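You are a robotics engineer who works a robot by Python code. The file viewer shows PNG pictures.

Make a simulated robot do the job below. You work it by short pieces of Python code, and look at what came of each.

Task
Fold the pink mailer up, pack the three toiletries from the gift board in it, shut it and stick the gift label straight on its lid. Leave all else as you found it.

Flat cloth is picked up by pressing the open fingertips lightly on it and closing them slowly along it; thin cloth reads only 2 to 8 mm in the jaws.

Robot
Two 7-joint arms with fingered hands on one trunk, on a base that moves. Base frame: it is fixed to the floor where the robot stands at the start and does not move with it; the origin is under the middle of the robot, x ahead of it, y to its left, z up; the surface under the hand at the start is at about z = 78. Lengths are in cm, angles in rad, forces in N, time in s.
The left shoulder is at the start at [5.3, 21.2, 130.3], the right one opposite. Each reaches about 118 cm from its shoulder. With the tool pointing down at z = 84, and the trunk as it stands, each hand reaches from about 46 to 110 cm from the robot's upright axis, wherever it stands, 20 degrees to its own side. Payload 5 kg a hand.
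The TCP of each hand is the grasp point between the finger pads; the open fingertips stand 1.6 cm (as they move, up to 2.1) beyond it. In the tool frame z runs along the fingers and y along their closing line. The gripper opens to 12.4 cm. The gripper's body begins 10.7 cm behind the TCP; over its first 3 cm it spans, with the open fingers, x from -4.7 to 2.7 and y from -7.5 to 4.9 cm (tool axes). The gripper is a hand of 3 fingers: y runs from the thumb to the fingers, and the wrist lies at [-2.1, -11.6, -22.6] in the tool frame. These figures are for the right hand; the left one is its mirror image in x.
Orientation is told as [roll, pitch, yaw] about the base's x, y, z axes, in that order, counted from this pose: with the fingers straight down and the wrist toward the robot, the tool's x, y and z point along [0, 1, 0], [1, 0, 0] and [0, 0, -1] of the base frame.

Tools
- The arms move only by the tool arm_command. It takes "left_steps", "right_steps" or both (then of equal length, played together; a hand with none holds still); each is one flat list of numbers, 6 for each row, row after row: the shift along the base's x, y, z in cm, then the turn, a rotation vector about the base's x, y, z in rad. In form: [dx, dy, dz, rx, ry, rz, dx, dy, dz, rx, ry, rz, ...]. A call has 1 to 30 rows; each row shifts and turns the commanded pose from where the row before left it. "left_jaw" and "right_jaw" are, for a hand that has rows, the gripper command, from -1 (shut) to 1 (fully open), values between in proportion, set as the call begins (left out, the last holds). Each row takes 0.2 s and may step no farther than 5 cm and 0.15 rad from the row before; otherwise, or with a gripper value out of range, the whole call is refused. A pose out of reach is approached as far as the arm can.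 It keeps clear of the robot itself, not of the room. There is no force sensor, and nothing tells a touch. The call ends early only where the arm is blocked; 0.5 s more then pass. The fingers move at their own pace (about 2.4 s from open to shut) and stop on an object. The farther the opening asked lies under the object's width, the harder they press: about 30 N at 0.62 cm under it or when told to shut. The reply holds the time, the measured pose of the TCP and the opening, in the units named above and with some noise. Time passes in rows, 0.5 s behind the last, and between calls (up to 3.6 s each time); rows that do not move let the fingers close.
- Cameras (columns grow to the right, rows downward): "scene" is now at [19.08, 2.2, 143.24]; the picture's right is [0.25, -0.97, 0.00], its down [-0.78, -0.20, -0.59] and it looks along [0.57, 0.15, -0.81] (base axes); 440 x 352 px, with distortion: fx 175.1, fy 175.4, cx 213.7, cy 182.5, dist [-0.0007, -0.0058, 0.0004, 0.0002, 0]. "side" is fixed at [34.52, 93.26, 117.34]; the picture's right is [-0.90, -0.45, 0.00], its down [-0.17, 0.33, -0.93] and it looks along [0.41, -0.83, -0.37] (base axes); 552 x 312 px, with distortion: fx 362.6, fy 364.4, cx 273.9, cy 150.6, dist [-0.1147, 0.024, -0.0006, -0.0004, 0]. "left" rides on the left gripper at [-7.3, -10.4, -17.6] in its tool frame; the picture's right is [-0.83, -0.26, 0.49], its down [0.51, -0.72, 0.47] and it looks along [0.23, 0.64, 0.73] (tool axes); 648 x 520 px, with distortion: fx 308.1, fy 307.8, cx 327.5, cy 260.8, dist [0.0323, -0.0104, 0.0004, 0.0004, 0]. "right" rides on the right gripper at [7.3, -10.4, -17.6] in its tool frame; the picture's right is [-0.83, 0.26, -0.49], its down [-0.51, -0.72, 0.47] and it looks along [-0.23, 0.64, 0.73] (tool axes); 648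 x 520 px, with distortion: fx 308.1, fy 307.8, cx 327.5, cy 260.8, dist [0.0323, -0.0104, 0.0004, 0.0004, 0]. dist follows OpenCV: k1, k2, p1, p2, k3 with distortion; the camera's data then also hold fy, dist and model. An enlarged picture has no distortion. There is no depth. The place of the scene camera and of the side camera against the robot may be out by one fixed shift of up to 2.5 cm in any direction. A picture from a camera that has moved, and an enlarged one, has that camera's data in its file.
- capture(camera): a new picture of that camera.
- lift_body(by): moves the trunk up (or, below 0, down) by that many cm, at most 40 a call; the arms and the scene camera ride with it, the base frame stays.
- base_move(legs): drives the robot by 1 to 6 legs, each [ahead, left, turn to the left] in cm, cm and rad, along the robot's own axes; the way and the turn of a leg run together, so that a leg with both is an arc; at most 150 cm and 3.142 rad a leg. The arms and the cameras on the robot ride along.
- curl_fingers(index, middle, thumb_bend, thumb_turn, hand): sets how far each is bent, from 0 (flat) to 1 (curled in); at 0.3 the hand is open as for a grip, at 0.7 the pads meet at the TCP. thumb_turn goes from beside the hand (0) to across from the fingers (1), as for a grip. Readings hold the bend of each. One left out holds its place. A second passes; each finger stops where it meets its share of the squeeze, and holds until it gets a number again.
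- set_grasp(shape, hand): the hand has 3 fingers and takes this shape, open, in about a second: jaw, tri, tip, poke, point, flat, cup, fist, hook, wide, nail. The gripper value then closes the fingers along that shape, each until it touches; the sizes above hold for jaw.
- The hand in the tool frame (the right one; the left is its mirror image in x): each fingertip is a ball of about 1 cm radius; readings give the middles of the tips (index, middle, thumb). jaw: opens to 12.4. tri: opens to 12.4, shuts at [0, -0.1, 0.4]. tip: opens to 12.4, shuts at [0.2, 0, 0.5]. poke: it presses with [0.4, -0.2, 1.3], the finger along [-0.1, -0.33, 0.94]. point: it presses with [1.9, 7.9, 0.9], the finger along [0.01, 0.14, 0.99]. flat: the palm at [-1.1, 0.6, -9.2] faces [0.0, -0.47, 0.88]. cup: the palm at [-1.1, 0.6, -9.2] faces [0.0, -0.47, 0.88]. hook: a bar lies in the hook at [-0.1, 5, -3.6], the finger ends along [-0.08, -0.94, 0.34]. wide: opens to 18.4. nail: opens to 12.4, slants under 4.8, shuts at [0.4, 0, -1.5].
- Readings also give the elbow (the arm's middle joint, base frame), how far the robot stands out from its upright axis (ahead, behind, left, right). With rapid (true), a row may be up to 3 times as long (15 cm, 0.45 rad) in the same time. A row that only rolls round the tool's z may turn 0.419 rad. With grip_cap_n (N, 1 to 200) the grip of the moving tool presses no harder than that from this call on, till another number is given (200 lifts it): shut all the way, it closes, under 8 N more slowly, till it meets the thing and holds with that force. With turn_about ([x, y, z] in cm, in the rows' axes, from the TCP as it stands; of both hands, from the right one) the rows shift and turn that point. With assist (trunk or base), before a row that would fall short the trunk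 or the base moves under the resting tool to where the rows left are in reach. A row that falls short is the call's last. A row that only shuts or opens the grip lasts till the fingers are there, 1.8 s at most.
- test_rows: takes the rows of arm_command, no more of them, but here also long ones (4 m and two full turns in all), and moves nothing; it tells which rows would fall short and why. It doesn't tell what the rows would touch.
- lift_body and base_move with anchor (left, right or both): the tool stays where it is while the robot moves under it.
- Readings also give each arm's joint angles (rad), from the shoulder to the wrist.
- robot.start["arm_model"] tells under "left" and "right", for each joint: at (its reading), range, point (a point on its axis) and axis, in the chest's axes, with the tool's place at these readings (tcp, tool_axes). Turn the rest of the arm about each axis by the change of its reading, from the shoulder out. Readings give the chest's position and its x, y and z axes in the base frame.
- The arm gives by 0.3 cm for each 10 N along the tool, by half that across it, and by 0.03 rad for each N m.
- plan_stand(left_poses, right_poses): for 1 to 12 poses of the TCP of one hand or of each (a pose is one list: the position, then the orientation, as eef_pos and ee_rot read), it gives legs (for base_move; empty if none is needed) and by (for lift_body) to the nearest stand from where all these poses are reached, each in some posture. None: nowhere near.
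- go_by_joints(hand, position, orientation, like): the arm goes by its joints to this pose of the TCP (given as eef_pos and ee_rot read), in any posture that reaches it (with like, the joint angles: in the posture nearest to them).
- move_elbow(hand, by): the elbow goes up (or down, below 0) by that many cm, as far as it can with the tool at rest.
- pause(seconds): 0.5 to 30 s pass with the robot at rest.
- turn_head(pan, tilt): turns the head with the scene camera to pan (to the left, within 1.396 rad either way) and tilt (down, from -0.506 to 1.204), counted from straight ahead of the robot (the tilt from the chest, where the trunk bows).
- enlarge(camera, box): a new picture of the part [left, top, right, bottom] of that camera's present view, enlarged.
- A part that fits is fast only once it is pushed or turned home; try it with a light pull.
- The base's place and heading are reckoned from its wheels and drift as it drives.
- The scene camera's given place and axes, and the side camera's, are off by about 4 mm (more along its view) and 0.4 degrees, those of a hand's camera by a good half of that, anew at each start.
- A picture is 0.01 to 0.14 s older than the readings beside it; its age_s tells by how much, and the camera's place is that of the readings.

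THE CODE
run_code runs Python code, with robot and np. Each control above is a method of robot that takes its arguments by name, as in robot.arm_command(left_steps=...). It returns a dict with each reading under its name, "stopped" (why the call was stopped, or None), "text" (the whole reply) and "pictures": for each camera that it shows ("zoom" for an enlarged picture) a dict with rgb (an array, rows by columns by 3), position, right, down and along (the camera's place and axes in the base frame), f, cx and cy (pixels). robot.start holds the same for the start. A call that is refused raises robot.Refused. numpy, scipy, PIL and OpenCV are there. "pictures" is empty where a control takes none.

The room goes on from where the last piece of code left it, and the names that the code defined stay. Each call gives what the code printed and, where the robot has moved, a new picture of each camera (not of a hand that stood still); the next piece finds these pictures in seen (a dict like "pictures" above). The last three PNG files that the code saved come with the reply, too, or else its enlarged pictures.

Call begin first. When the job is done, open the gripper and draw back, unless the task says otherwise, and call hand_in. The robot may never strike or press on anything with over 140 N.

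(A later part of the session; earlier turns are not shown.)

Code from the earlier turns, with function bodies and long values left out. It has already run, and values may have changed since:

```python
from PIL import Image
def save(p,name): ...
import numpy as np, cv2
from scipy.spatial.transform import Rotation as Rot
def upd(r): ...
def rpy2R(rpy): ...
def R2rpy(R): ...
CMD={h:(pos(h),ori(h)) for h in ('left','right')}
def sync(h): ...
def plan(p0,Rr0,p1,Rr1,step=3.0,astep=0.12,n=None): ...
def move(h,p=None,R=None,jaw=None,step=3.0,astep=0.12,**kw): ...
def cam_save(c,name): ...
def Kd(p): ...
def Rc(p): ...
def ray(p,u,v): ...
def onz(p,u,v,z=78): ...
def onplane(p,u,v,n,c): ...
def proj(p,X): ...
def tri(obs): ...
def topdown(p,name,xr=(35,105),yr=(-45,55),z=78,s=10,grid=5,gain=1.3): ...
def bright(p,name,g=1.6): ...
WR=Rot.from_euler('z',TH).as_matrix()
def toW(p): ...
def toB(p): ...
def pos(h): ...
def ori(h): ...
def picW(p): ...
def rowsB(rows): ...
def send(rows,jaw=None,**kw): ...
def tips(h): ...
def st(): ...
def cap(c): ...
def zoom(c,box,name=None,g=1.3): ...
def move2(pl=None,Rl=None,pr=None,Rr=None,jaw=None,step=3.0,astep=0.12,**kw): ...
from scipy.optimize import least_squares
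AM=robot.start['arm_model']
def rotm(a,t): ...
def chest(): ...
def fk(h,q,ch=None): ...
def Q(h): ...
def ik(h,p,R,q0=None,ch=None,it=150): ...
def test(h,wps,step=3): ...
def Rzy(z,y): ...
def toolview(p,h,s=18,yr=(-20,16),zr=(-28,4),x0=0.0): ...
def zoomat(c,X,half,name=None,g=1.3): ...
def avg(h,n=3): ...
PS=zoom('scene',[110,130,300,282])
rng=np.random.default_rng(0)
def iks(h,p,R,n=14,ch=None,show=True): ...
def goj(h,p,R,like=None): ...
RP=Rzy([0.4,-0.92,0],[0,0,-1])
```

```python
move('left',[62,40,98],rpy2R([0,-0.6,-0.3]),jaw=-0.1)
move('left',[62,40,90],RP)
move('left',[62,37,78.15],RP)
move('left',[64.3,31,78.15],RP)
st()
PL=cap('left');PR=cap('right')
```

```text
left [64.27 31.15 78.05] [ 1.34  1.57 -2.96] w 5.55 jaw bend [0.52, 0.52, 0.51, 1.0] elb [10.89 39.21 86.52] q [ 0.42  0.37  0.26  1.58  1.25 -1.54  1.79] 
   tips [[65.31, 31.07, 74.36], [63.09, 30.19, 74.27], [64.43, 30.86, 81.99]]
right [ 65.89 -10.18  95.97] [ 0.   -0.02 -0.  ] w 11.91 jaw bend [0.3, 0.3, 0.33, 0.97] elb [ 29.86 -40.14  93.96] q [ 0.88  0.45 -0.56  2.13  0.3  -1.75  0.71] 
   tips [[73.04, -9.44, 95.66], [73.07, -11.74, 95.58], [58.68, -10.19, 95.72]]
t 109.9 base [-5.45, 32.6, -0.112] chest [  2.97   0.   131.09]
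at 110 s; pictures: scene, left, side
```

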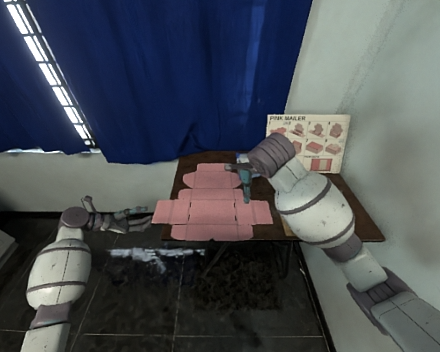

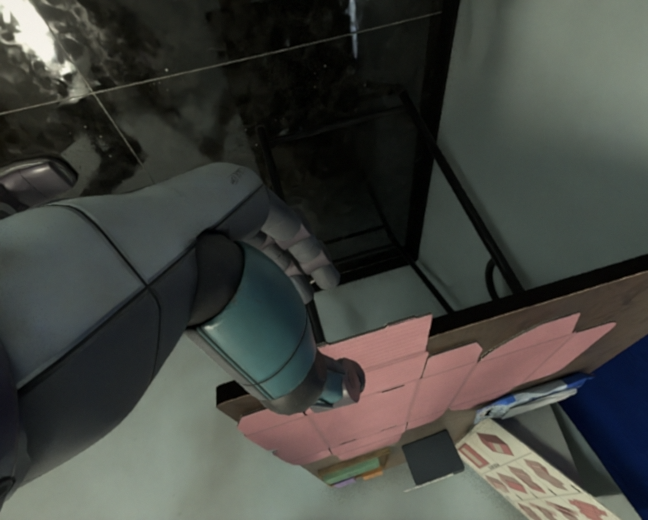

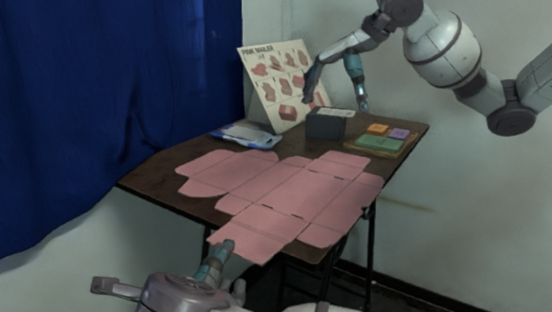

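```python
print(onplane(PL,431,316,[1,0,0],[72.9,0,0]))
move('left',[66.5,25.7,78.1],RP,step=1.5)
def grip(h,j,n=8,**kw):
    return send({h:[[0]*6]*n},{h:j},**kw)
grip('left',-1,10,grip_cap_n=15)
st()
zoom('side',[160,110,390,310],'a.png',1.4)
move('left',[66.5,30.7,78.1],RP,step=0.7)
st()
```

```text
[72.9  26.41 77.57]
left [66.47 25.61 77.96] [ 1.27  1.56 -3.03] w 0.0 jaw bend [0.7, 0.71, 0.68, 1.0] elb [12.61 36.13 85.54] q [ 0.46  0.3   0.2   1.59  1.18 -1.51  1.84] 
   tips [[67.38, 25.49, 77.59], [65.19, 24.64, 77.36], [66.68, 25.31, 79.37]]
right [ 65.88 -10.16  95.98] [ 0.   -0.02 -0.  ] w 11.91 jaw bend [0.3, 0.3, 0.33, 0.97] elb [ 29.85 -40.26  93.89] q [ 0.89  0.45 -0.56  2.13  0.3  -1.75  0.71] 
   tips [[73.02, -9.42, 95.67], [73.06, -11.72, 95.59], [58.67, -10.17, 95.73]]
t 115.3 base [-5.45, 32.6, -0.112] chest [  2.99   0.02 131.02]
left [66.5  30.71 78.  ] [ 1.26  1.56 -3.05] w 0.0 jaw bend [0.7, 0.71, 0.68, 1.0] elb [13.04 38.71 86.44] q [ 0.47  0.36  0.24  1.53  1.23 -1.54  1.79] 
   tips [[67.41, 30.58, 77.63], [65.22, 29.74, 77.4], [66.71, 30.41, 79.41]]
right [ 65.88 -10.15  95.98] [ 0.   -0.02 -0.  ] w 11.91 jaw bend [0.3, 0.3, 0.33, 0.97] elb [ 29.85 -40.26  93.89] q [ 0.89  0.45 -0.56  2.13  0.3  -1.75  0.71] 
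   tips [[73.02, -9.41, 95.67], [73.05, -11.71, 95.59], [58.67, -10.16, 95.73]]
t 117.3 base [-5.45, 32.6, -0.112] chest [  2.98   0.04 131.02]
at 117 s; pictures: scene, left, side, a.png
```

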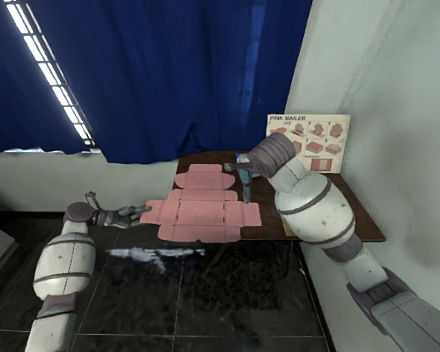

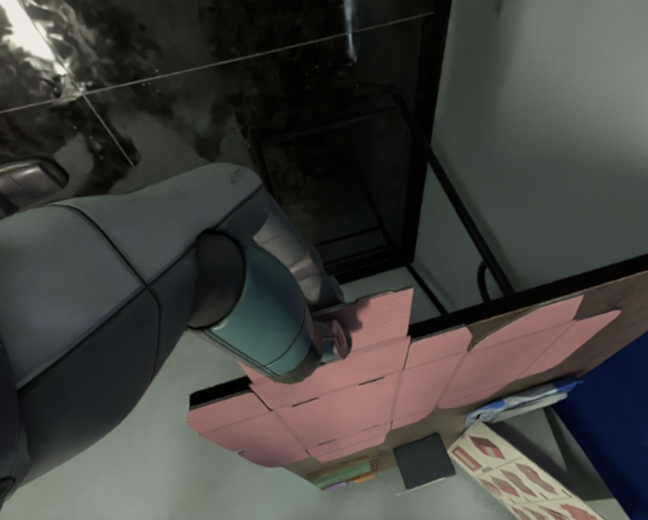

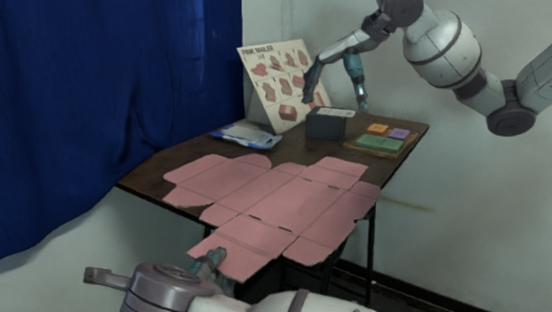

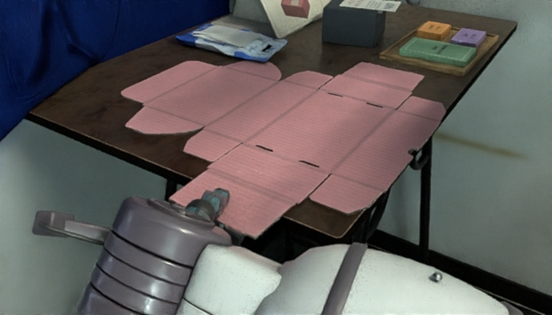

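```python
move('left',[63.5,37.5,78.15],RP,step=0.7)
PS=zoom('scene',[110,130,300,282]); topdown(PS,'b.png',xr=(42,107),yr=(-25,45),s=14,z=78.25)
st()
```

```text
left [63.57 37.35 78.04] [ 1.71  1.57 -2.6 ] w 0.0 jaw bend [0.71, 0.71, 0.67, 1.0] elb [11.14 42.01 87.59] q [ 0.43  0.42  0.31  1.49  1.3  -1.58  1.72] 
   tips [[64.57, 37.29, 77.67], [62.33, 36.36, 77.47], [63.77, 37.05, 79.45]]
right [ 65.88 -10.15  95.97] [ 0.   -0.02 -0.  ] w 11.91 jaw bend [0.3, 0.3, 0.33, 0.97] elb [ 29.85 -40.26  93.89] q [ 0.89  0.45 -0.56  2.13  0.3  -1.75  0.71] 
   tips [[73.02, -9.41, 95.66], [73.05, -11.71, 95.58], [58.67, -10.16, 95.72]]
t 120.0 base [-5.45, 32.61, -0.112] chest [  2.98   0.03 131.02]
at 120 s; pictures: scene, left, side, b.png
```

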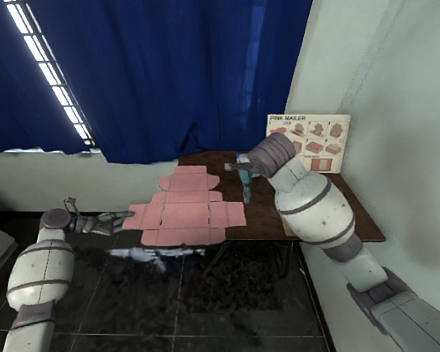

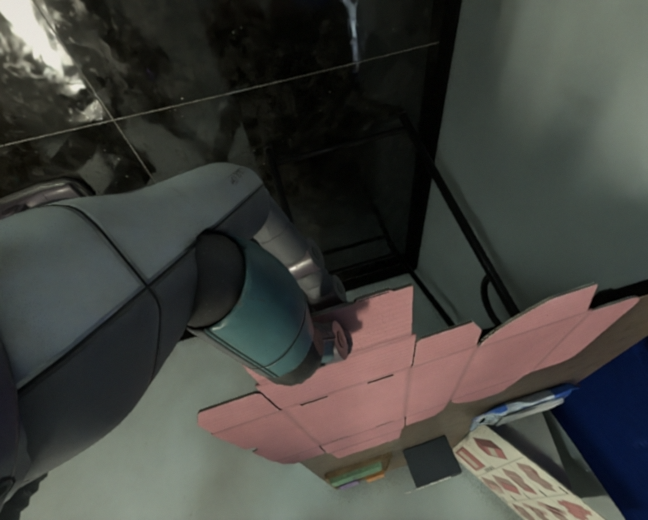

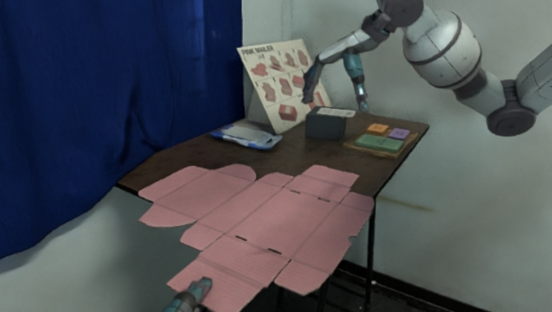

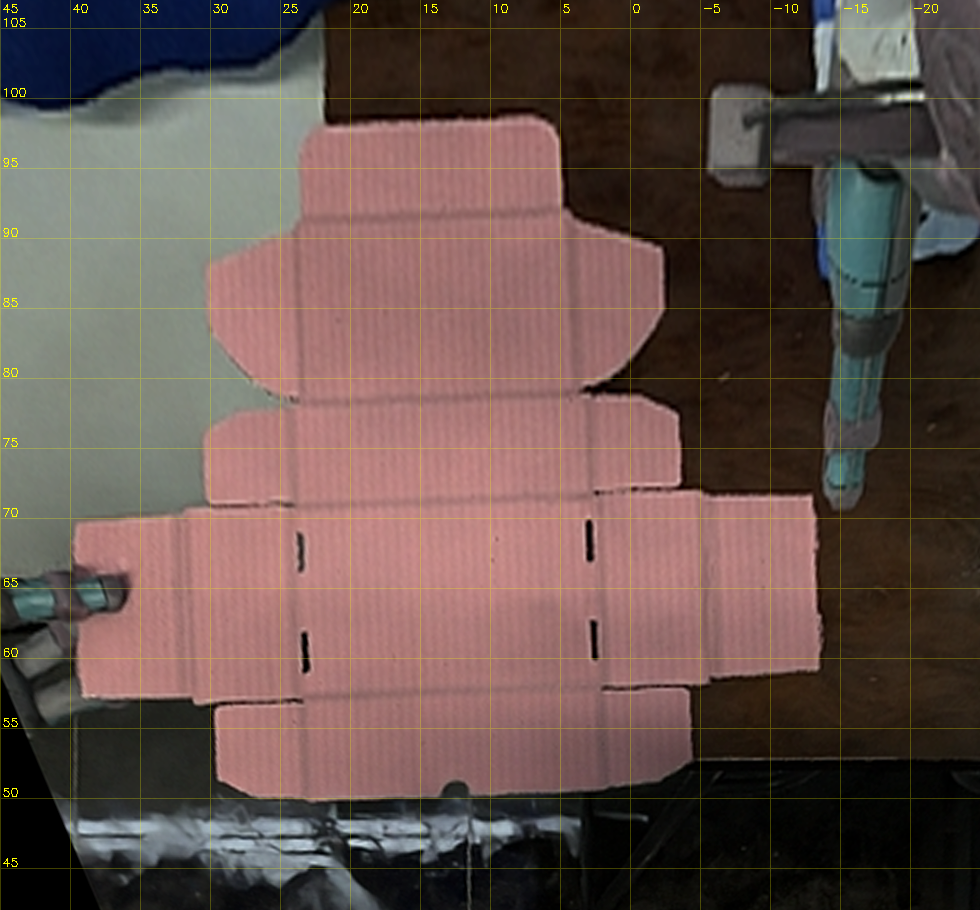

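```python
def rot_about(p,R,c,axis,ang):
    M=rotm(axis,ang); return np.array(c)+M@(np.array(p)-c),M@R
p,R=rot_about(*CMD['left'],np.array([64.3,13.5,78]),[0,0,1],-0.045)
move('left',p+[-1.5,1.0,0],R,step=0.4,astep=0.01)
grip('left',-0.3,8)
p,R=CMD['left']; move('left',p-8*R[:,2],R,step=2)
move('right',[64,-2,100],rpy2R([0,0,0.5]))
PS=zoom('scene',[110,130,300,282]); topdown(PS,'b.png',xr=(42,107),yr=(-25,45),s=14,z=78.25)
PR=cap('right'); topdown(PR,'a.png',xr=(42,107),yr=(-25,45),s=14,z=78.25)
zoom('side',[120,130,390,312],'c.png',1.4)
```

```text
at 127 s; pictures: scene, right, left, side, b.png, a.png, c.png
```

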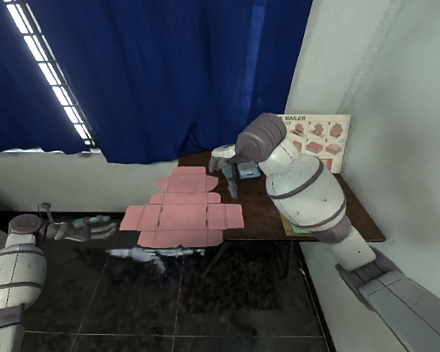

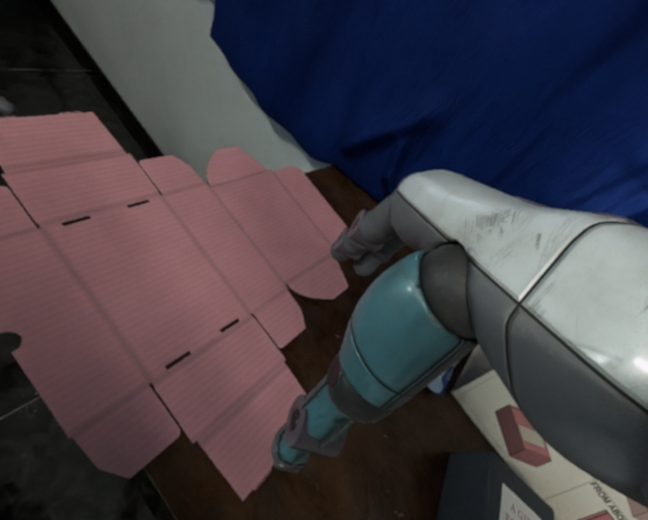

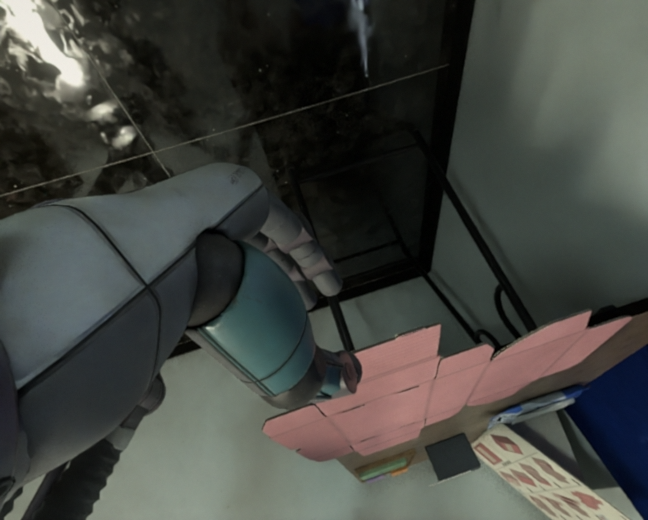

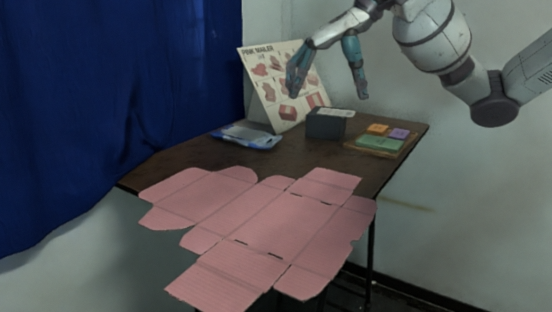

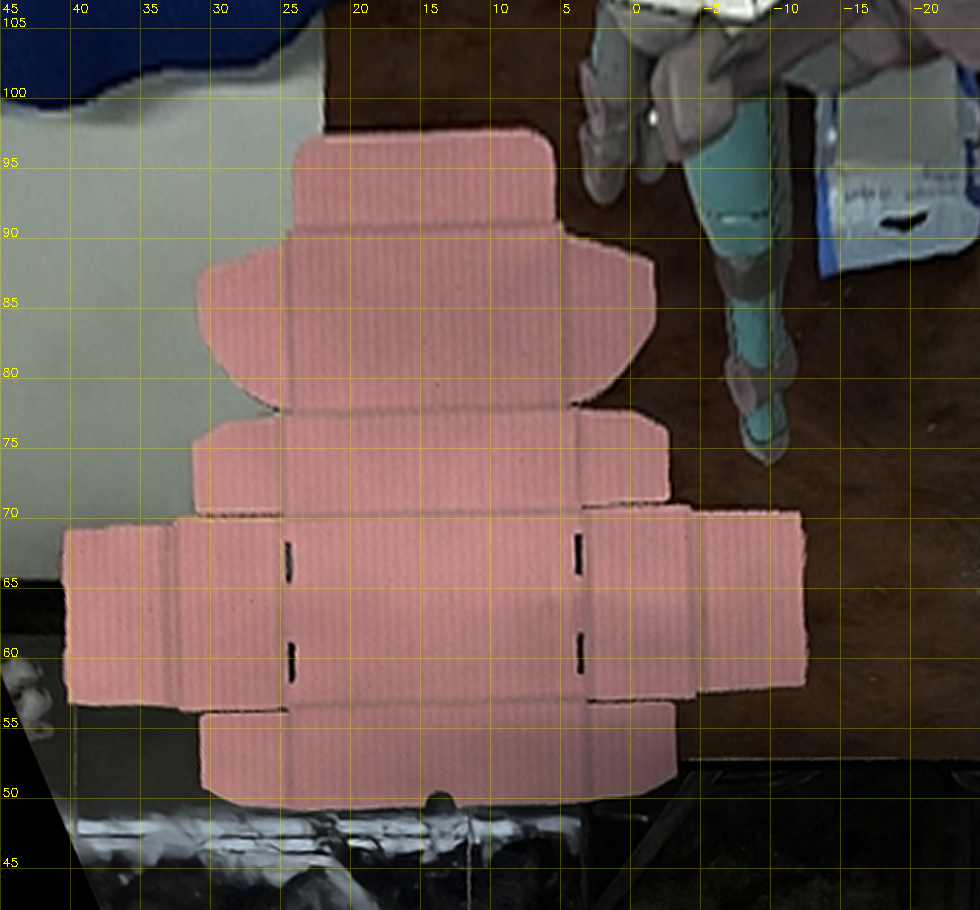

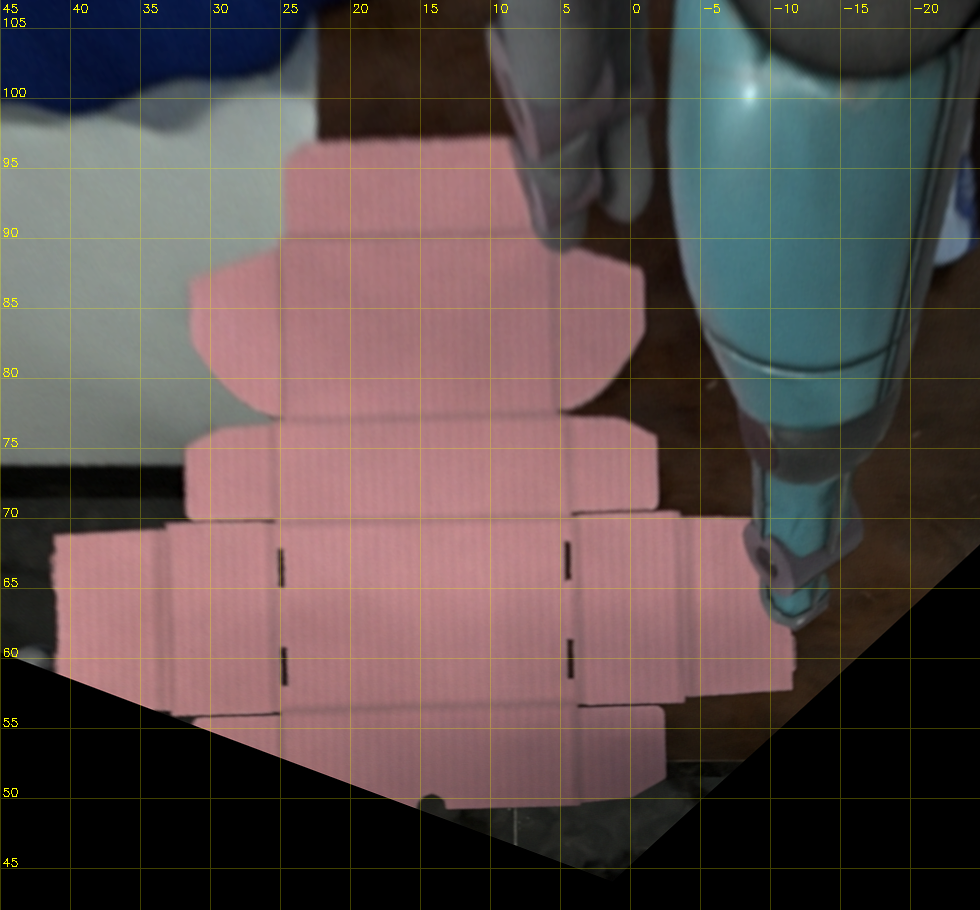

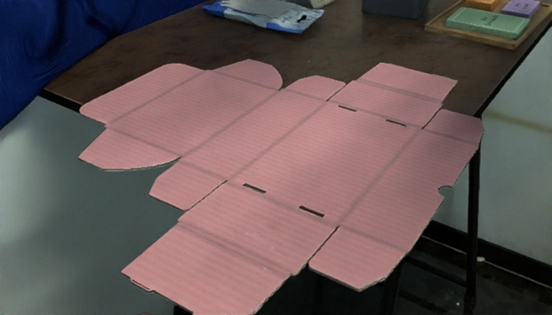

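```python
A=6.75; B=10.9; HW=7.5; ZB=78.15
def panels(ang,pose):
    # ang in degrees; returns dict name->(4x4 frame, polygon in panel coords (s outward, t along hinge))
    cx,cy,yaw=pose[:3]; out={}
    def T(R,t): M=np.eye(4);M[:3,:3]=R;M[:3,3]=t;return M
    def child(P,o,d,a):
        d=np.array([d[0],d[1],0.]); t=np.cross([0,0,1],d); F=np.array([d,t,[0,0,1]]).T
        return P@T(F@rotm([0,-1,0],np.radians(a)),[o[0],o[1],0])
    g=lambda k:ang.get(k,0)
    Bs=T(rotm([0,0,1],yaw),[cx,cy,ZB]); out['base']=(Bs,[(-A,-B),(A,-B),(A,B),(-A,B)])
    Fw=child(Bs,(-A,0),(-1,0),g('F')); out['F']=(Fw,[(0,-10.55),(7.25,-10.55),(7.25,10.55),(0,10.55)])
    Bw=child(Bs,(A,0),(1,0),g('B')); out['B']=(Bw,[(0,-10.55),(7.45,-10.55),(7.45,10.55),(0,10.55)])
    Ld=child(Bw,(7.45,0),(1,0),g('L')); out['L']=(Ld,[(0,-9.75),(13.15,-9.75),(13.15,9.75),(0,9.75)])
    out['T']=(child(Ld,(13.15,0),(1,0),g('T')),[(0,-9.35),(5.2,-9.35),(6.3,-8.9),(6.8,-7.8),(6.8,7.8),(6.3,8.9),(5.2,9.35),(0,9.35)])
    for n,s in(('l',1),('r',-1)):
        ear=lambda sg:[(0,sg*0.3),(6.4,sg*0.3),(6.4,sg*5.7),(4.1,sg*6.9),(0,sg*7.2)]
        out['B'+n]=(child(Bw,(0,s*10.55),(0,s),g('B'+n)),ear(-s))
        out['F'+n]=(child(Fw,(0,-s*10.55),(0,-s),g('F'+n)),ear(s))
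        out['D'+n]=(child(Ld,(0,s*9.75),(0,s),g('D'+n)),[(0,-s*0.2),(1.8,-s*0.6),(3.5,-s*1.9),(5.2,-s*3.8),(6.4,-s*5.8),(6.4,-s*10.0),(0,-s*12.4)])
        Sw=child(Bs,(0,s*B),(0,s),g('S'+n)); out['S'+n]=(Sw,[(0,-6.85),(7.5,-6.85),(7.5,6.85),(0,6.85)])
        Sp=child(Sw,(7.5,0),(1,0),g('P'+n)); out['P'+n]=(Sp,[(0,-6.5),(0.7,-6.5),(0.7,6.5),(0,6.5)])
        out['I'+n]=(child(Sp,(0.7,0),(1,0),g('I'+n)),[(0,-6.5),(7.15,-6.2),(7.15,6.2),(0,6.5)])
    return out
def poly3(Fp): F,pl=Fp; pl=np.array(pl,float); return pl@F[:3,:2].T+F[:3,3]
def overlay(p,ang,pose,name=None,g=1.3,only=None,pts=None,sc=1.5):
    im=np.clip(np.asarray(p['rgb']).astype(float)*g,0,255).astype(np.uint8)
    im=cv2.resize(im,None,fx=sc,fy=sc,interpolation=cv2.INTER_CUBIC)
    for k,Fp in panels(ang,pose).items():
        if only and k not in only: continue
        P=poly3(Fp); P=np.concatenate([np.linspace(P[i],P[(i+1)%len(P)],6) for i in range(len(P))]); uv=(proj(p,P)+0.5)*sc-0.5
        if (uv<-5000).any(): continue
        cv2.polylines(im,[np.round(uv*16).astype(np.int32)],True,(0,255,0),1,cv2.LINE_AA,4)
    if pts is not None:
        for u in (proj(p,np.array(pts))+0.5)*sc-0.5: cv2.circle(im,(int(u[0]),int(u[1])),3,(255,255,0),1)
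    if name: Image.fromarray(im).save(name)
    return im
POSE=[63.15,14.7,0.024]; ANG={}
overlay(PR,ANG,POSE,'a.png')
SD=zoom('side',[120,120,400,312]); overlay(SD,ANG,POSE,'b.png',sc=2)
overlay(PS,ANG,POSE,'c.png',sc=2,pts=np.r_[tips('left'),tips('right')])
```

```text
at 127 s; pictures: a.png, b.png, c.png
```

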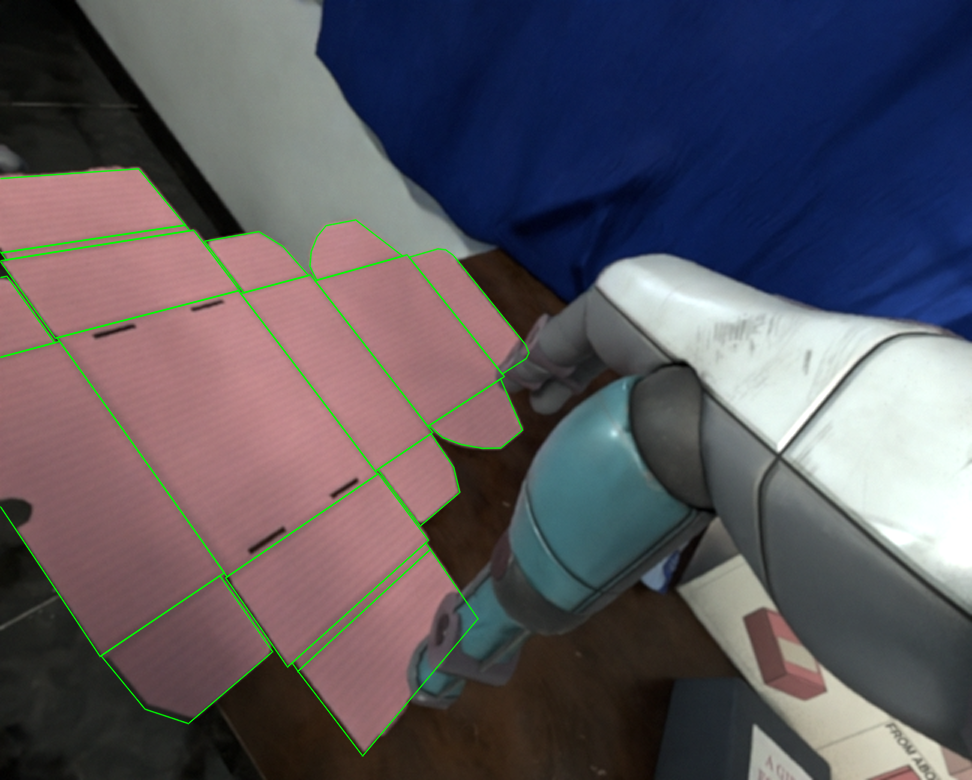

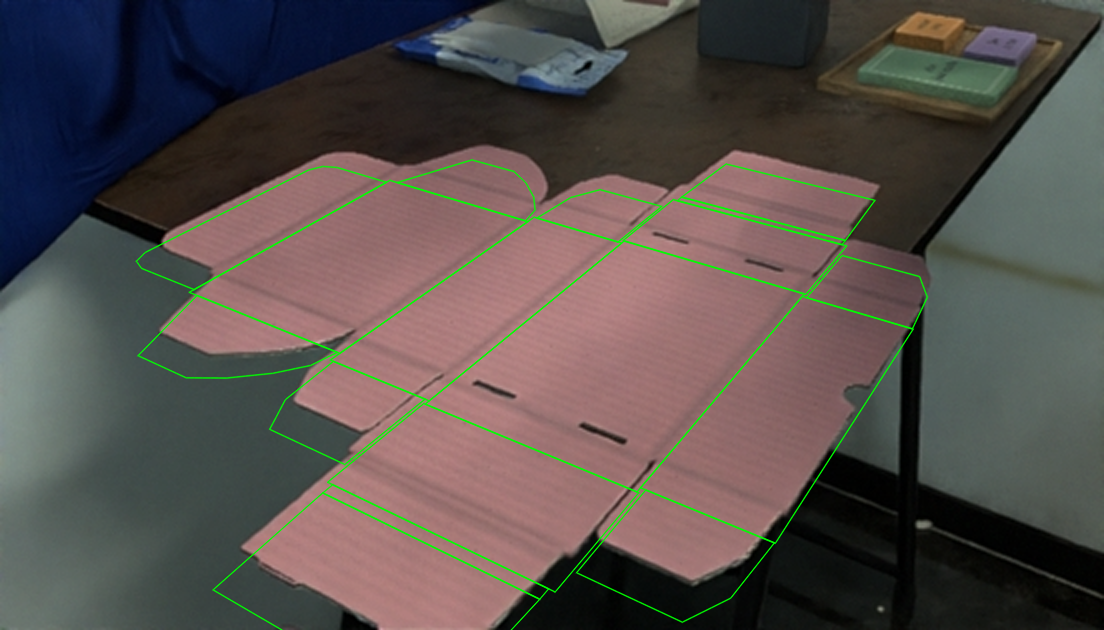

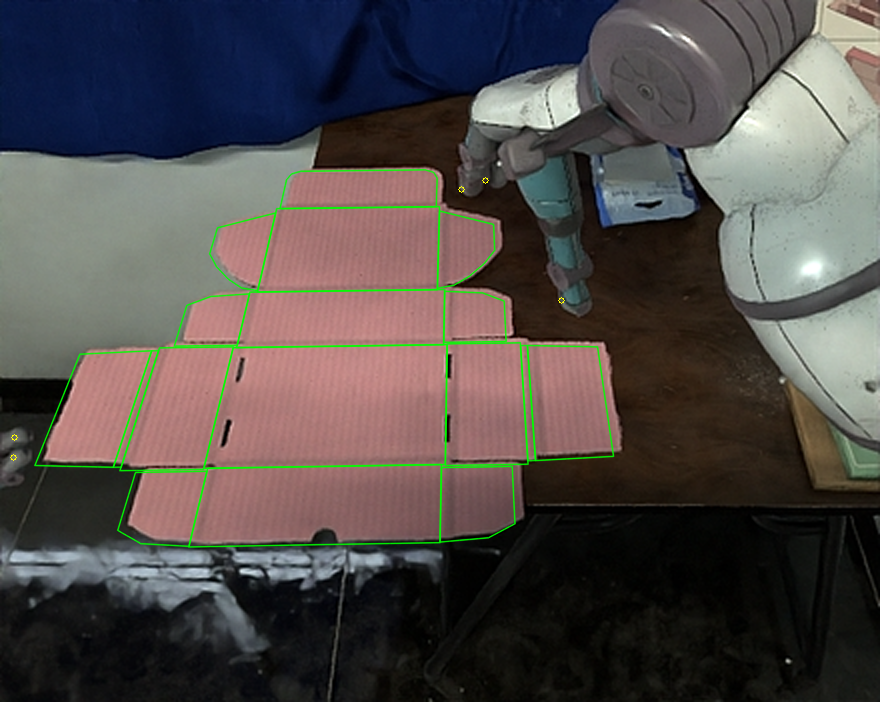

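```python
def slots(pose):
    Bs=panels({},pose)['base'][0]; return np.array([[u,v,0.1,1] for u in(-3.5,3.5) for v in(-10.25,10.25)])@Bs.T[:,:3]
OBS=[]
def findslots(c,pose,off=(0,0,0),rad=2.2):
    p=cap(c); H,W_=p['rgb'].shape[:2]; res=[]
    for i,X in enumerate(slots(pose)):
        X=X+np.array(off); u,v=proj(p,X)
        if not(12<u<W_-12 and 12<v<H-12): continue
        d=np.linalg.norm(X-p['position']); half=max(p['f']*4/d,W_/12)
        z=zoomat(c,X,half); im=np.asarray(z['rgb']).astype(float); u,v=proj(z,X); r=z['f']*rad/d
        Rr=im[...,0]; yy,xx=np.mgrid[:im.shape[0],:im.shape[1]]; near=(xx-u)**2+(yy-v)**2<r*r
        bg=np.median(Rr[near]); pink=(im[...,0]>im[...,1]*1.2)[near].mean()
        if pink<0.7: continue
        n,lab,stt,cen=cv2.connectedComponentsWithStats((cv2.GaussianBlur(Rr,(0,0),1)<bg*0.62).astype(np.uint8))
        best=None
        for k in range(1,n):
            ar=stt[k,4]*(d/z['f'])**2; dist=np.hypot(cen[k][0]-u,cen[k][1]-v)
            if 0.15<ar<2 and dist<r*0.7 and (best is None or dist<best[0]): best=(dist,cen[k],ar)
        if best: res.append((i,z,best[1])); OBS.append((c,i,{k:v for k,v in z.items() if k!='rgb'},best[1])); print(c,i,onz(z,*best[1],78.2),round(best[2],2))
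    return res
findslots('right',POSE); findslots('scene',POSE,(0.4,-0.6,0)); findslots('side',POSE,(0.5,-3.2,0))
for p,rp in (([62,0,90],[0,0,0.1]),([62,14,93],[0,0,1.4]),([63,14,88],[0.0,-0.3,1.5]),([56,8,98],[0.3,0.1,0.6])):
    move('right',p,rpy2R(rp)); upd(robot.pause(seconds=0.5)); print(p); findslots('right',POSE)
move('right',[60,-15,100],rpy2R([0,0,0.5]))
```

```text
right 0 [59.92  4.23 78.2 ] 1.96
right 2 [66.97  4.42 78.2 ] 1.47
right 3 [66.46 24.92 78.2 ] 1.68
scene 0 [60.25  3.51 78.2 ] 1.34
scene 1 [59.72 24.16 78.2 ] 1.33
scene 2 [67.36  3.71 78.2 ] 1.06
scene 3 [66.82 24.38 78.2 ] 1.08
side 0 [60.34  1.83 78.2 ] 0.64
side 1 [59.94 22.57 78.2 ] 0.94
side 2 [67.52  1.95 78.2 ] 0.58
side 3 [67.11 22.69 78.2 ] 0.85
[62, 0, 90]
right 0 [59.91  4.26 78.2 ] 1.68
right 2 [66.98  4.45 78.2 ] 1.24
[62, 14, 93]
right 1 [59.58 24.55 78.2 ] 1.15
right 3 [66.61 24.72 78.2 ] 1.03
[63, 14, 88]
right 1 [59.53 24.41 78.2 ] 0.92
right 3 [66.53 24.58 78.2 ] 0.83
[56, 8, 98]
right 1 [59.39 24.56 78.2 ] 1.09
right 3 [66.56 24.74 78.2 ] 1.06
at 139 s; pictures: scene, right, left, side, 212_zoom.png, 214_zoom.png, 216_zoom.png
```

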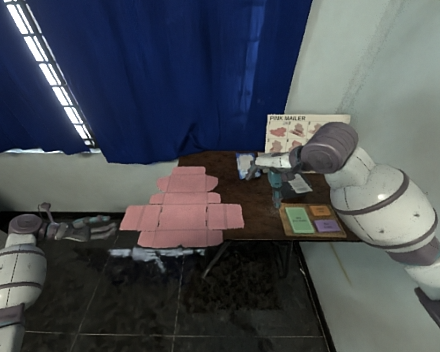

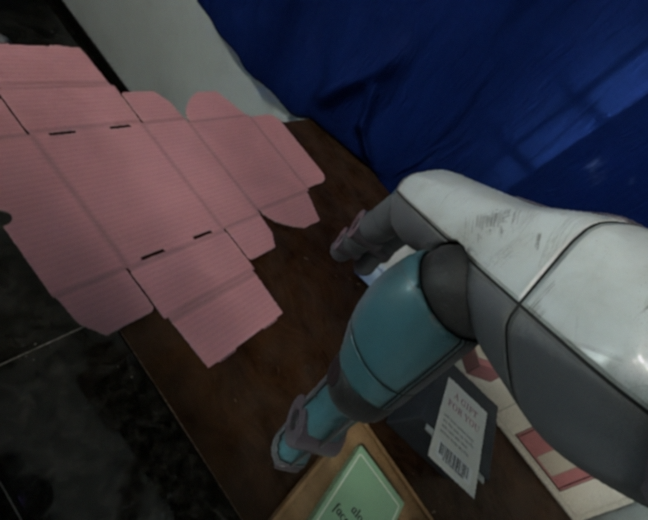

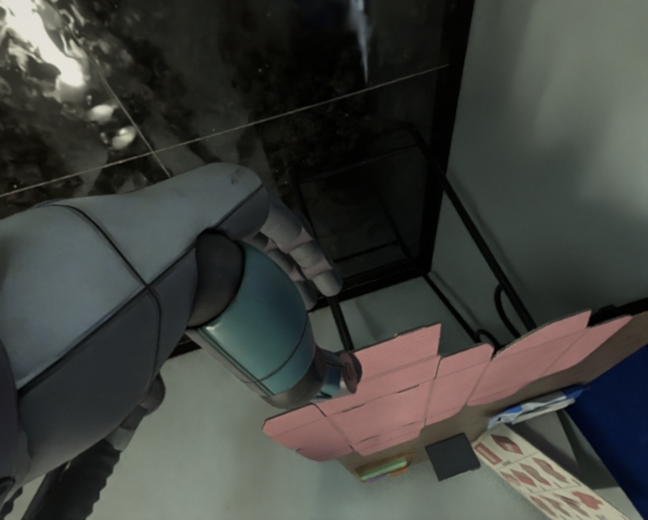

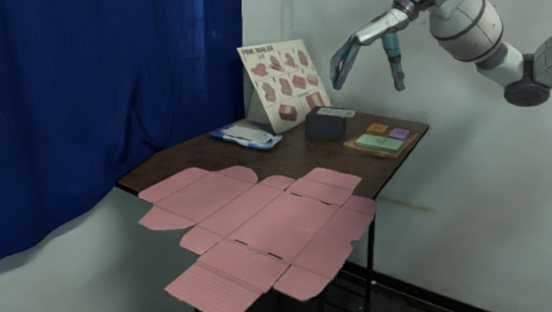

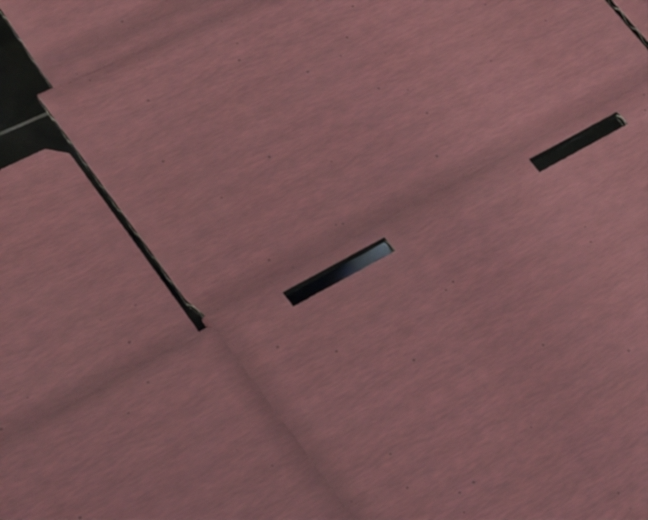

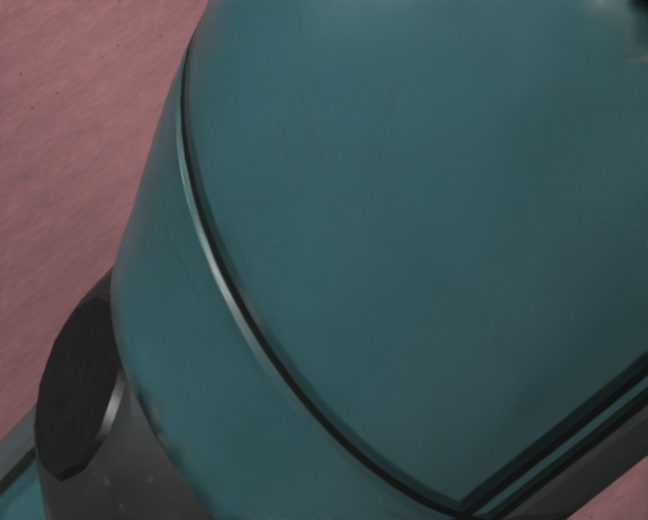

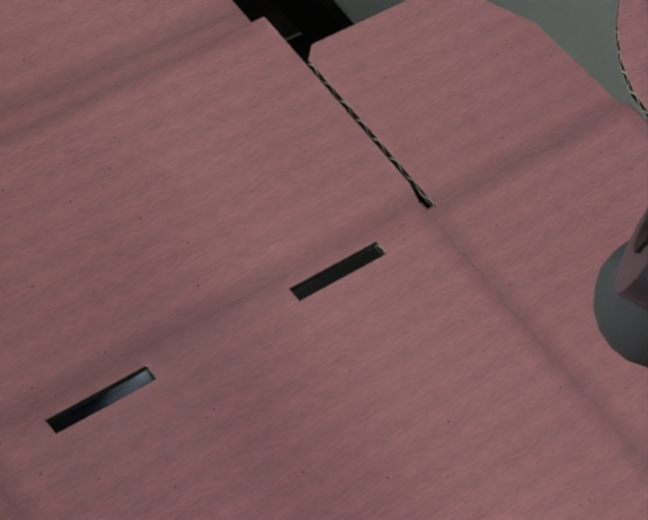

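```python
p,R=CMD['left']; move('left',p+[0,0,16],R)
for p,rp in (([62,36,95],[0,-0.2,-0.9]),([62,20,94],[0,0,-1.3]),([62,27,91],[0,0,-0.1]),([58,22,99],[-0.3,0.1,-0.6])):
    move('left',p,rpy2R(rp)); upd(robot.pause(seconds=0.5)); print(p); findslots('left',POSE)
st()
```

```text
[62, 36, 95]
left 0 [59.97  3.83 78.2 ] 1.14
left 1 [59.45 24.36 78.2 ] 1.43
left 2 [67.07  4.   78.2 ] 0.91
left 3 [66.52 24.54 78.2 ] 1.11
[62, 20, 94]
left 0 [59.98  3.8  78.2 ] 1.08
left 2 [67.07  3.98 78.2 ] 0.95
left 3 [66.54 24.56 78.2 ] 1.77
[62, 27, 91]
left 1 [59.11 24.5  78.2 ] 1.06
left 3 [66.69 24.71 78.2 ] 1.24
[58, 22, 99]
left 0 [60.27  4.1  78.2 ] 1.23
left 2 [67.35  4.27 78.2 ] 1.07
left [58.02 22.2  98.78] [-0.3  0.1 -0.6] w 4.4 jaw bend [0.56, 0.56, 0.55, 1.0] elb [21.99 47.65 94.24] q [ 0.72  0.59 -0.09  2.08  1.12 -1.73  0.1 ] 
   tips [[60.01, 19.73, 98.26], [61.19, 21.58, 97.56], [55.25, 24.06, 98.86]]
right [ 59.83 -15.17 100.11] [0.   0.01 0.5 ] w 11.91 jaw bend [0.3, 0.3, 0.33, 0.97] elb [ 26.17 -51.55  99.73] q [ 0.88  0.72 -0.47  2.24  0.82 -1.56  0.37] 
   tips [[65.74, -11.1, 99.63], [66.87, -13.11, 99.55], [53.5, -18.63, 100.04]]
t 153.5 base [-5.45, 32.6, -0.112] chest [  3.09   0.13 130.98]
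at 153 s; pictures: scene, left, side, 257_zoom.png, 259_zoom.png, 261_zoom.png
```

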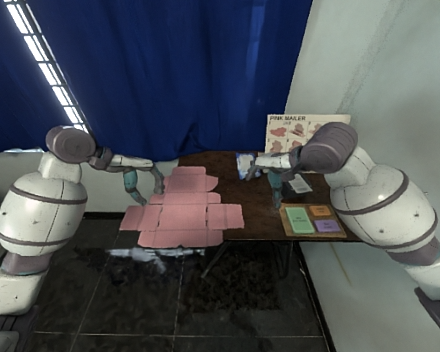

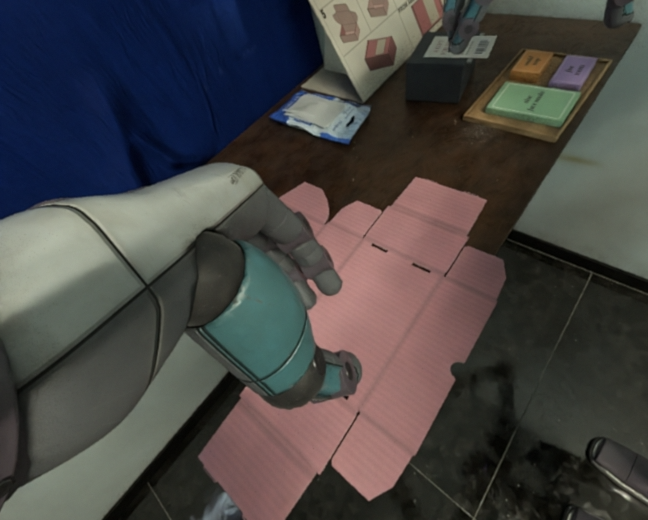

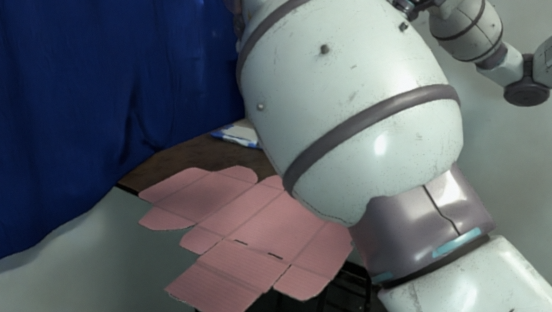

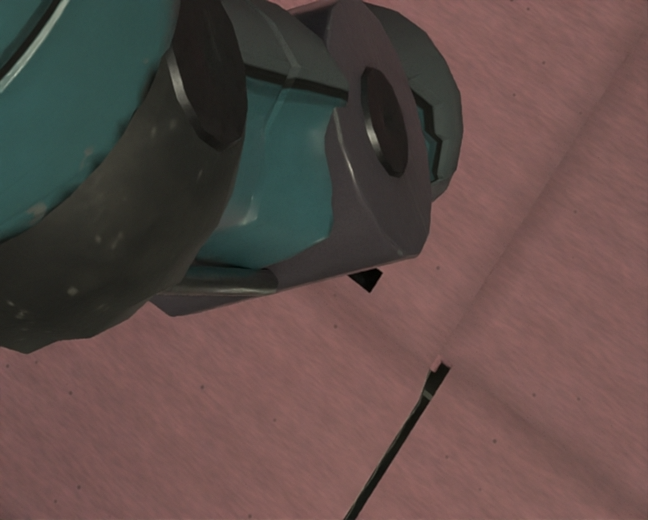

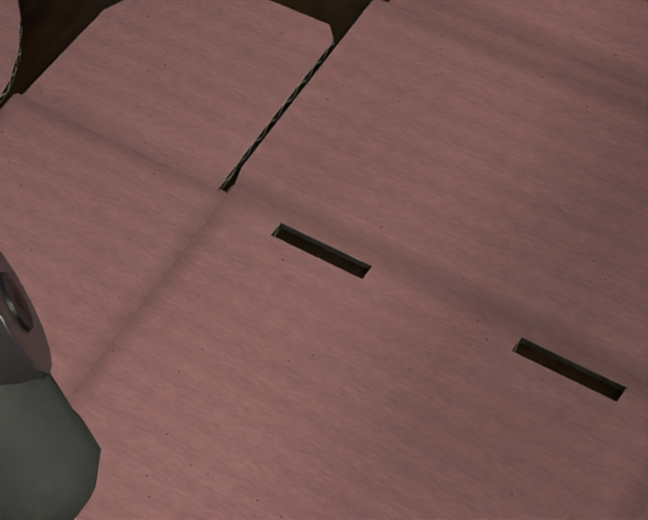

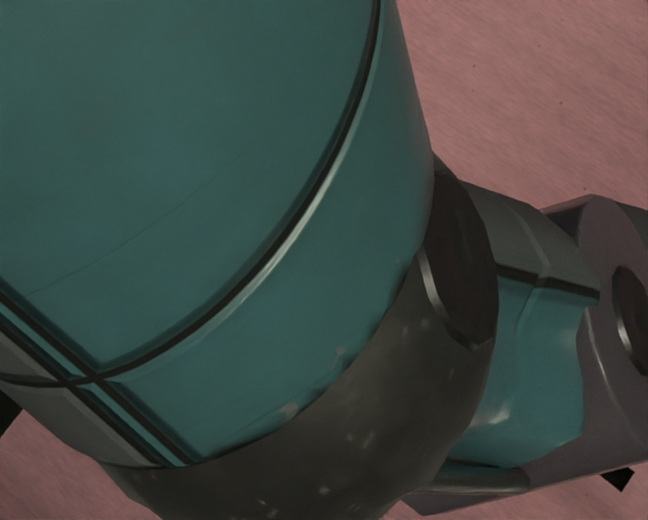

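```python
CAMS=['left','right','scene','side']
def corr(p,c6,c):
    q=dict(p); M=Rc(p).T
    q['position']=p['position']+(M@c6[:3] if c in('left','right') else c6[:3])
    M2=M@Rot.from_rotvec(c6[3:]).as_matrix(); q['right'],q['down'],q['along']=M2.T; return q
def res(x):
    pose=x[:3]; du,dv=x[3:5]; Bs=panels({},pose)['base'][0]
    X=np.array([[u,v,0.05,1] for u in(-du,du) for v in(-dv,dv)])@Bs.T[:,:3]; r=[]
    for c,i,z,uv in OBS:
        q=corr(z,x[5+6*CAMS.index(c):][:6],c); d=np.linalg.norm(X[i]-q['position'])
        r+=list((proj(q,X[i])-uv)*d/z['f']/(0.08 if c in('left','right') else 0.04))
    for k,c in enumerate(CAMS):
        c6=x[5+6*k:][:6]; r+=list(c6[:3]/(0.2 if k<2 else 1.0))+list(c6[3:]/(0.004 if k<2 else 0.007))
    return np.array(r)
sol=least_squares(res,np.r_[POSE,3.5,10.3,np.zeros(24)],loss='soft_l1'); x=sol.x
print(x[:5].round(3)); CAL={c:x[5+6*k:][:6] for k,c in enumerate(CAMS)}
for c in CAMS: print(c,CAL[c].round(4).tolist())
print(res(x)[:2*len(OBS)].round(1))
POSE=list(x[:3])
def cap(c): return corr(picW(robot.capture(camera=c)['pictures'][c]),CAL[c],c)
def zoom(c,box,name=None,g=1.3):
    p=picW(robot.enlarge(camera=c,box=[int(b) for b in box])['pictures']['zoom'])
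    # the correction is given in the parent camera's axes
    p0=picW(robot.capture(camera=c)['pictures'][c]); q0=corr(p0,CAL[c],c); D=Rc(q0).T@Rc(p0)
    p['position']=p['position']+q0['position']-p0['position']
    for k in('right','down','along'): p[k]=D@p[k]
    if name: bright(p,name,g)
    return p
print(OBS[0][2]['along'],OBS[1][2]['along'],OBS[0][2]['cx'],OBS[1][2]['cx'])
overlay(zoom('side',[120,120,400,312]),ANG,POSE,'b.png',sc=2)
overlay(zoom('scene',[100,110,320,286]),ANG,POSE,'c.png',sc=2,pts=np.r_[tips('left'),tips('right')])
```

```text
[63.24 14.52  0.03  3.5  10.14]
left [0.0193, 0.1223, 0.284, -0.0041, 0.0016, -0.0029]
right [-0.0976, -0.0701, 0.3392, -0.0005, -0.0003, -0.0029]
scene [0.3965, 0.8867, -1.1901, 0.0012, 0.0005, -0.0018]
side [-0.1382, 0.8352, -0.8293, -0.001, -0.007, -0.0046]
[-0.1  0.  -0.1  0.1  0.2  0.6 -0.2  0.  -0.2  0.4 -0.1 -0.2  0.5 -0.2 -0.1 -0.1  0.2 -0.  -0.1 -0.  -0.1  0.2  0.3  0.2  0.3  0.2 -1.1 -0.2 -0.6
 -0.  -0.2 -1.   0.3 -0.8  0.9 -0.1 -0.2  0.4 -0.5  0.1 -0.2 -0.2 -0.3 -0.3 -0.3 -0.4  0.2  1.5  0.   1.4  0.1  1.3 -3.6 -5.7  0.4  0.1  1.4 -0.3
  1.4 -0.3]
[ 0.67  0.1  -0.73] [ 0.67  0.1  -0.73] 1223.8 916.2
at 153 s; pictures: b.png, c.png
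```

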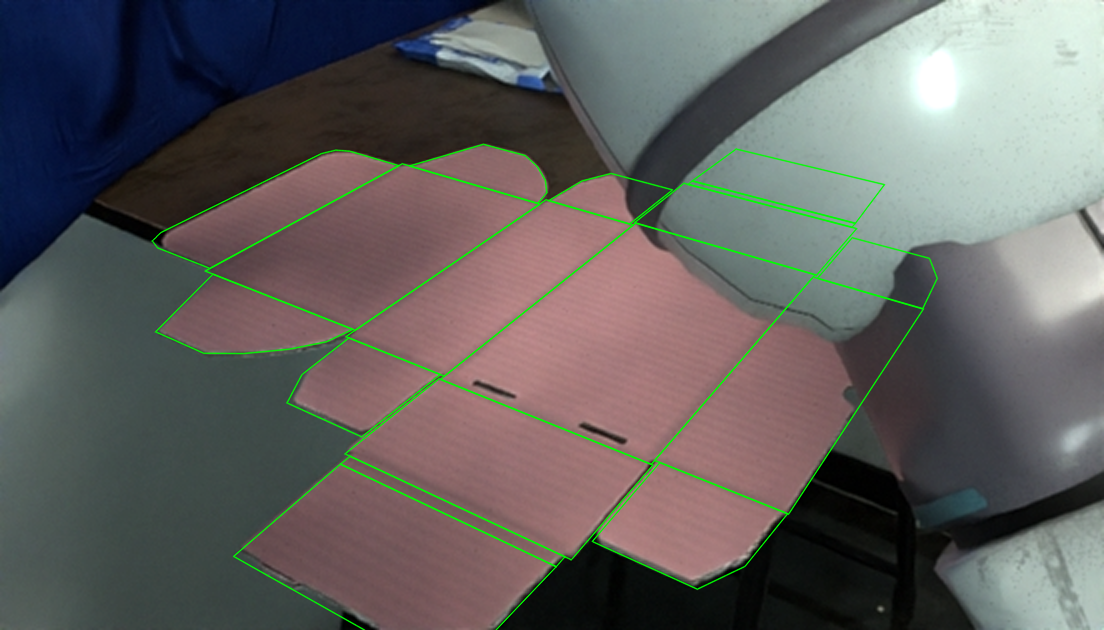

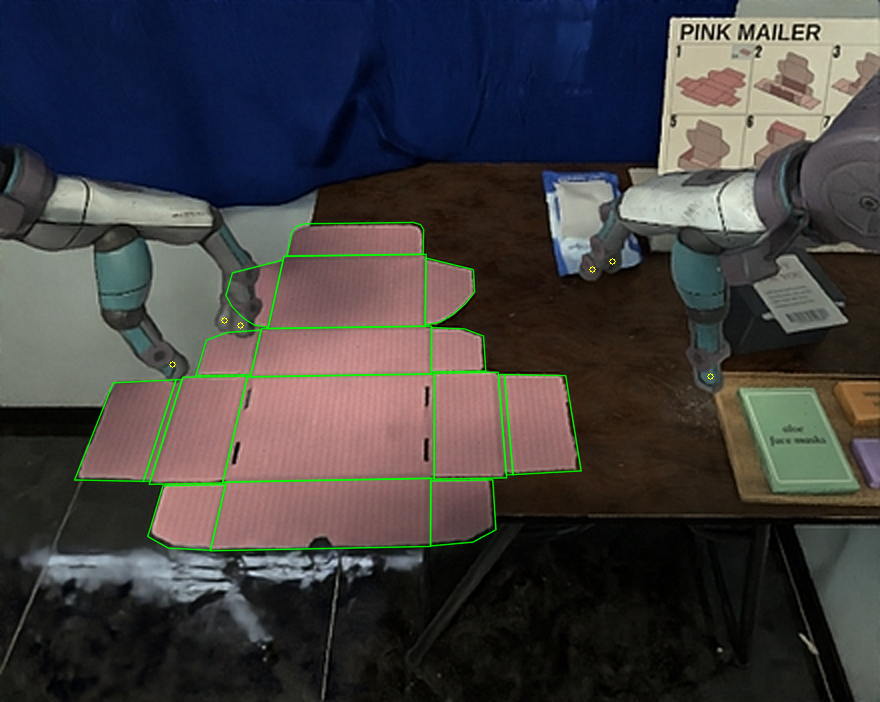

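```python
def planeview(p,F,ur,vr,name=None,s=30,grid=1,gain=1.6,w=0.0):
    us=np.arange(ur[1],ur[0],-1/s); vs=np.arange(vr[1],vr[0],-1/s); U,V=np.meshgrid(us,vs,indexing='ij')
    X=np.stack([U,V,np.full_like(U,w)],-1)@F[:3,:3].T+F[:3,3]; uv=proj(p,X).astype(np.float32)
    im=cv2.remap(np.asarray(p['rgb']).astype(np.uint8),uv[...,0],uv[...,1],cv2.INTER_CUBIC); im=np.clip(im*gain,0,255).astype(np.uint8); ov=im.copy()
    for a in np.arange(np.ceil(ur[0]/grid)*grid,ur[1],grid):
        v=int(round((ur[1]-a)*s)); cv2.line(ov,(0,v),(im.shape[1],v),(0,255,255),1); [cv2.putText(o,'%g'%a,(2,v-2),0,0.38,(255,255,0),1) for o in(im,ov)]
    for b in np.arange(np.ceil(vr[0]/grid)*grid,vr[1],grid):
        u=int(round((vr[1]-b)*s)); cv2.line(ov,(u,0),(u,im.shape[0]),(0,255,255),1); [cv2.putText(o,'%g'%b,(u+2,12),0,0.38,(255,255,0),1) for o in(im,ov)]
    im=cv2.addWeighted(im,0.85,ov,0.15,0)
    if name: Image.fromarray(im).save(name)
    return im
Bs=panels({},POSE)['base'][0]
z1=zoom('right',[0,80,340,380]); planeview(z1,Bs,(-15,12),(-28,2),'a.png',s=35,w=0.08,gain=1.8)
planeview(z1,Bs,(10,36),(-18,12),'b.png',s=35,w=0.08,gain=1.8)
z2=zoom('left',[320,160,520,420]); planeview(z2,Bs,(-15,12),(-28,2),'c.png',s=35,w=0.08,gain=1.6)
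```

```text
at 153 s; pictures: a.png, b.png, c.png
```

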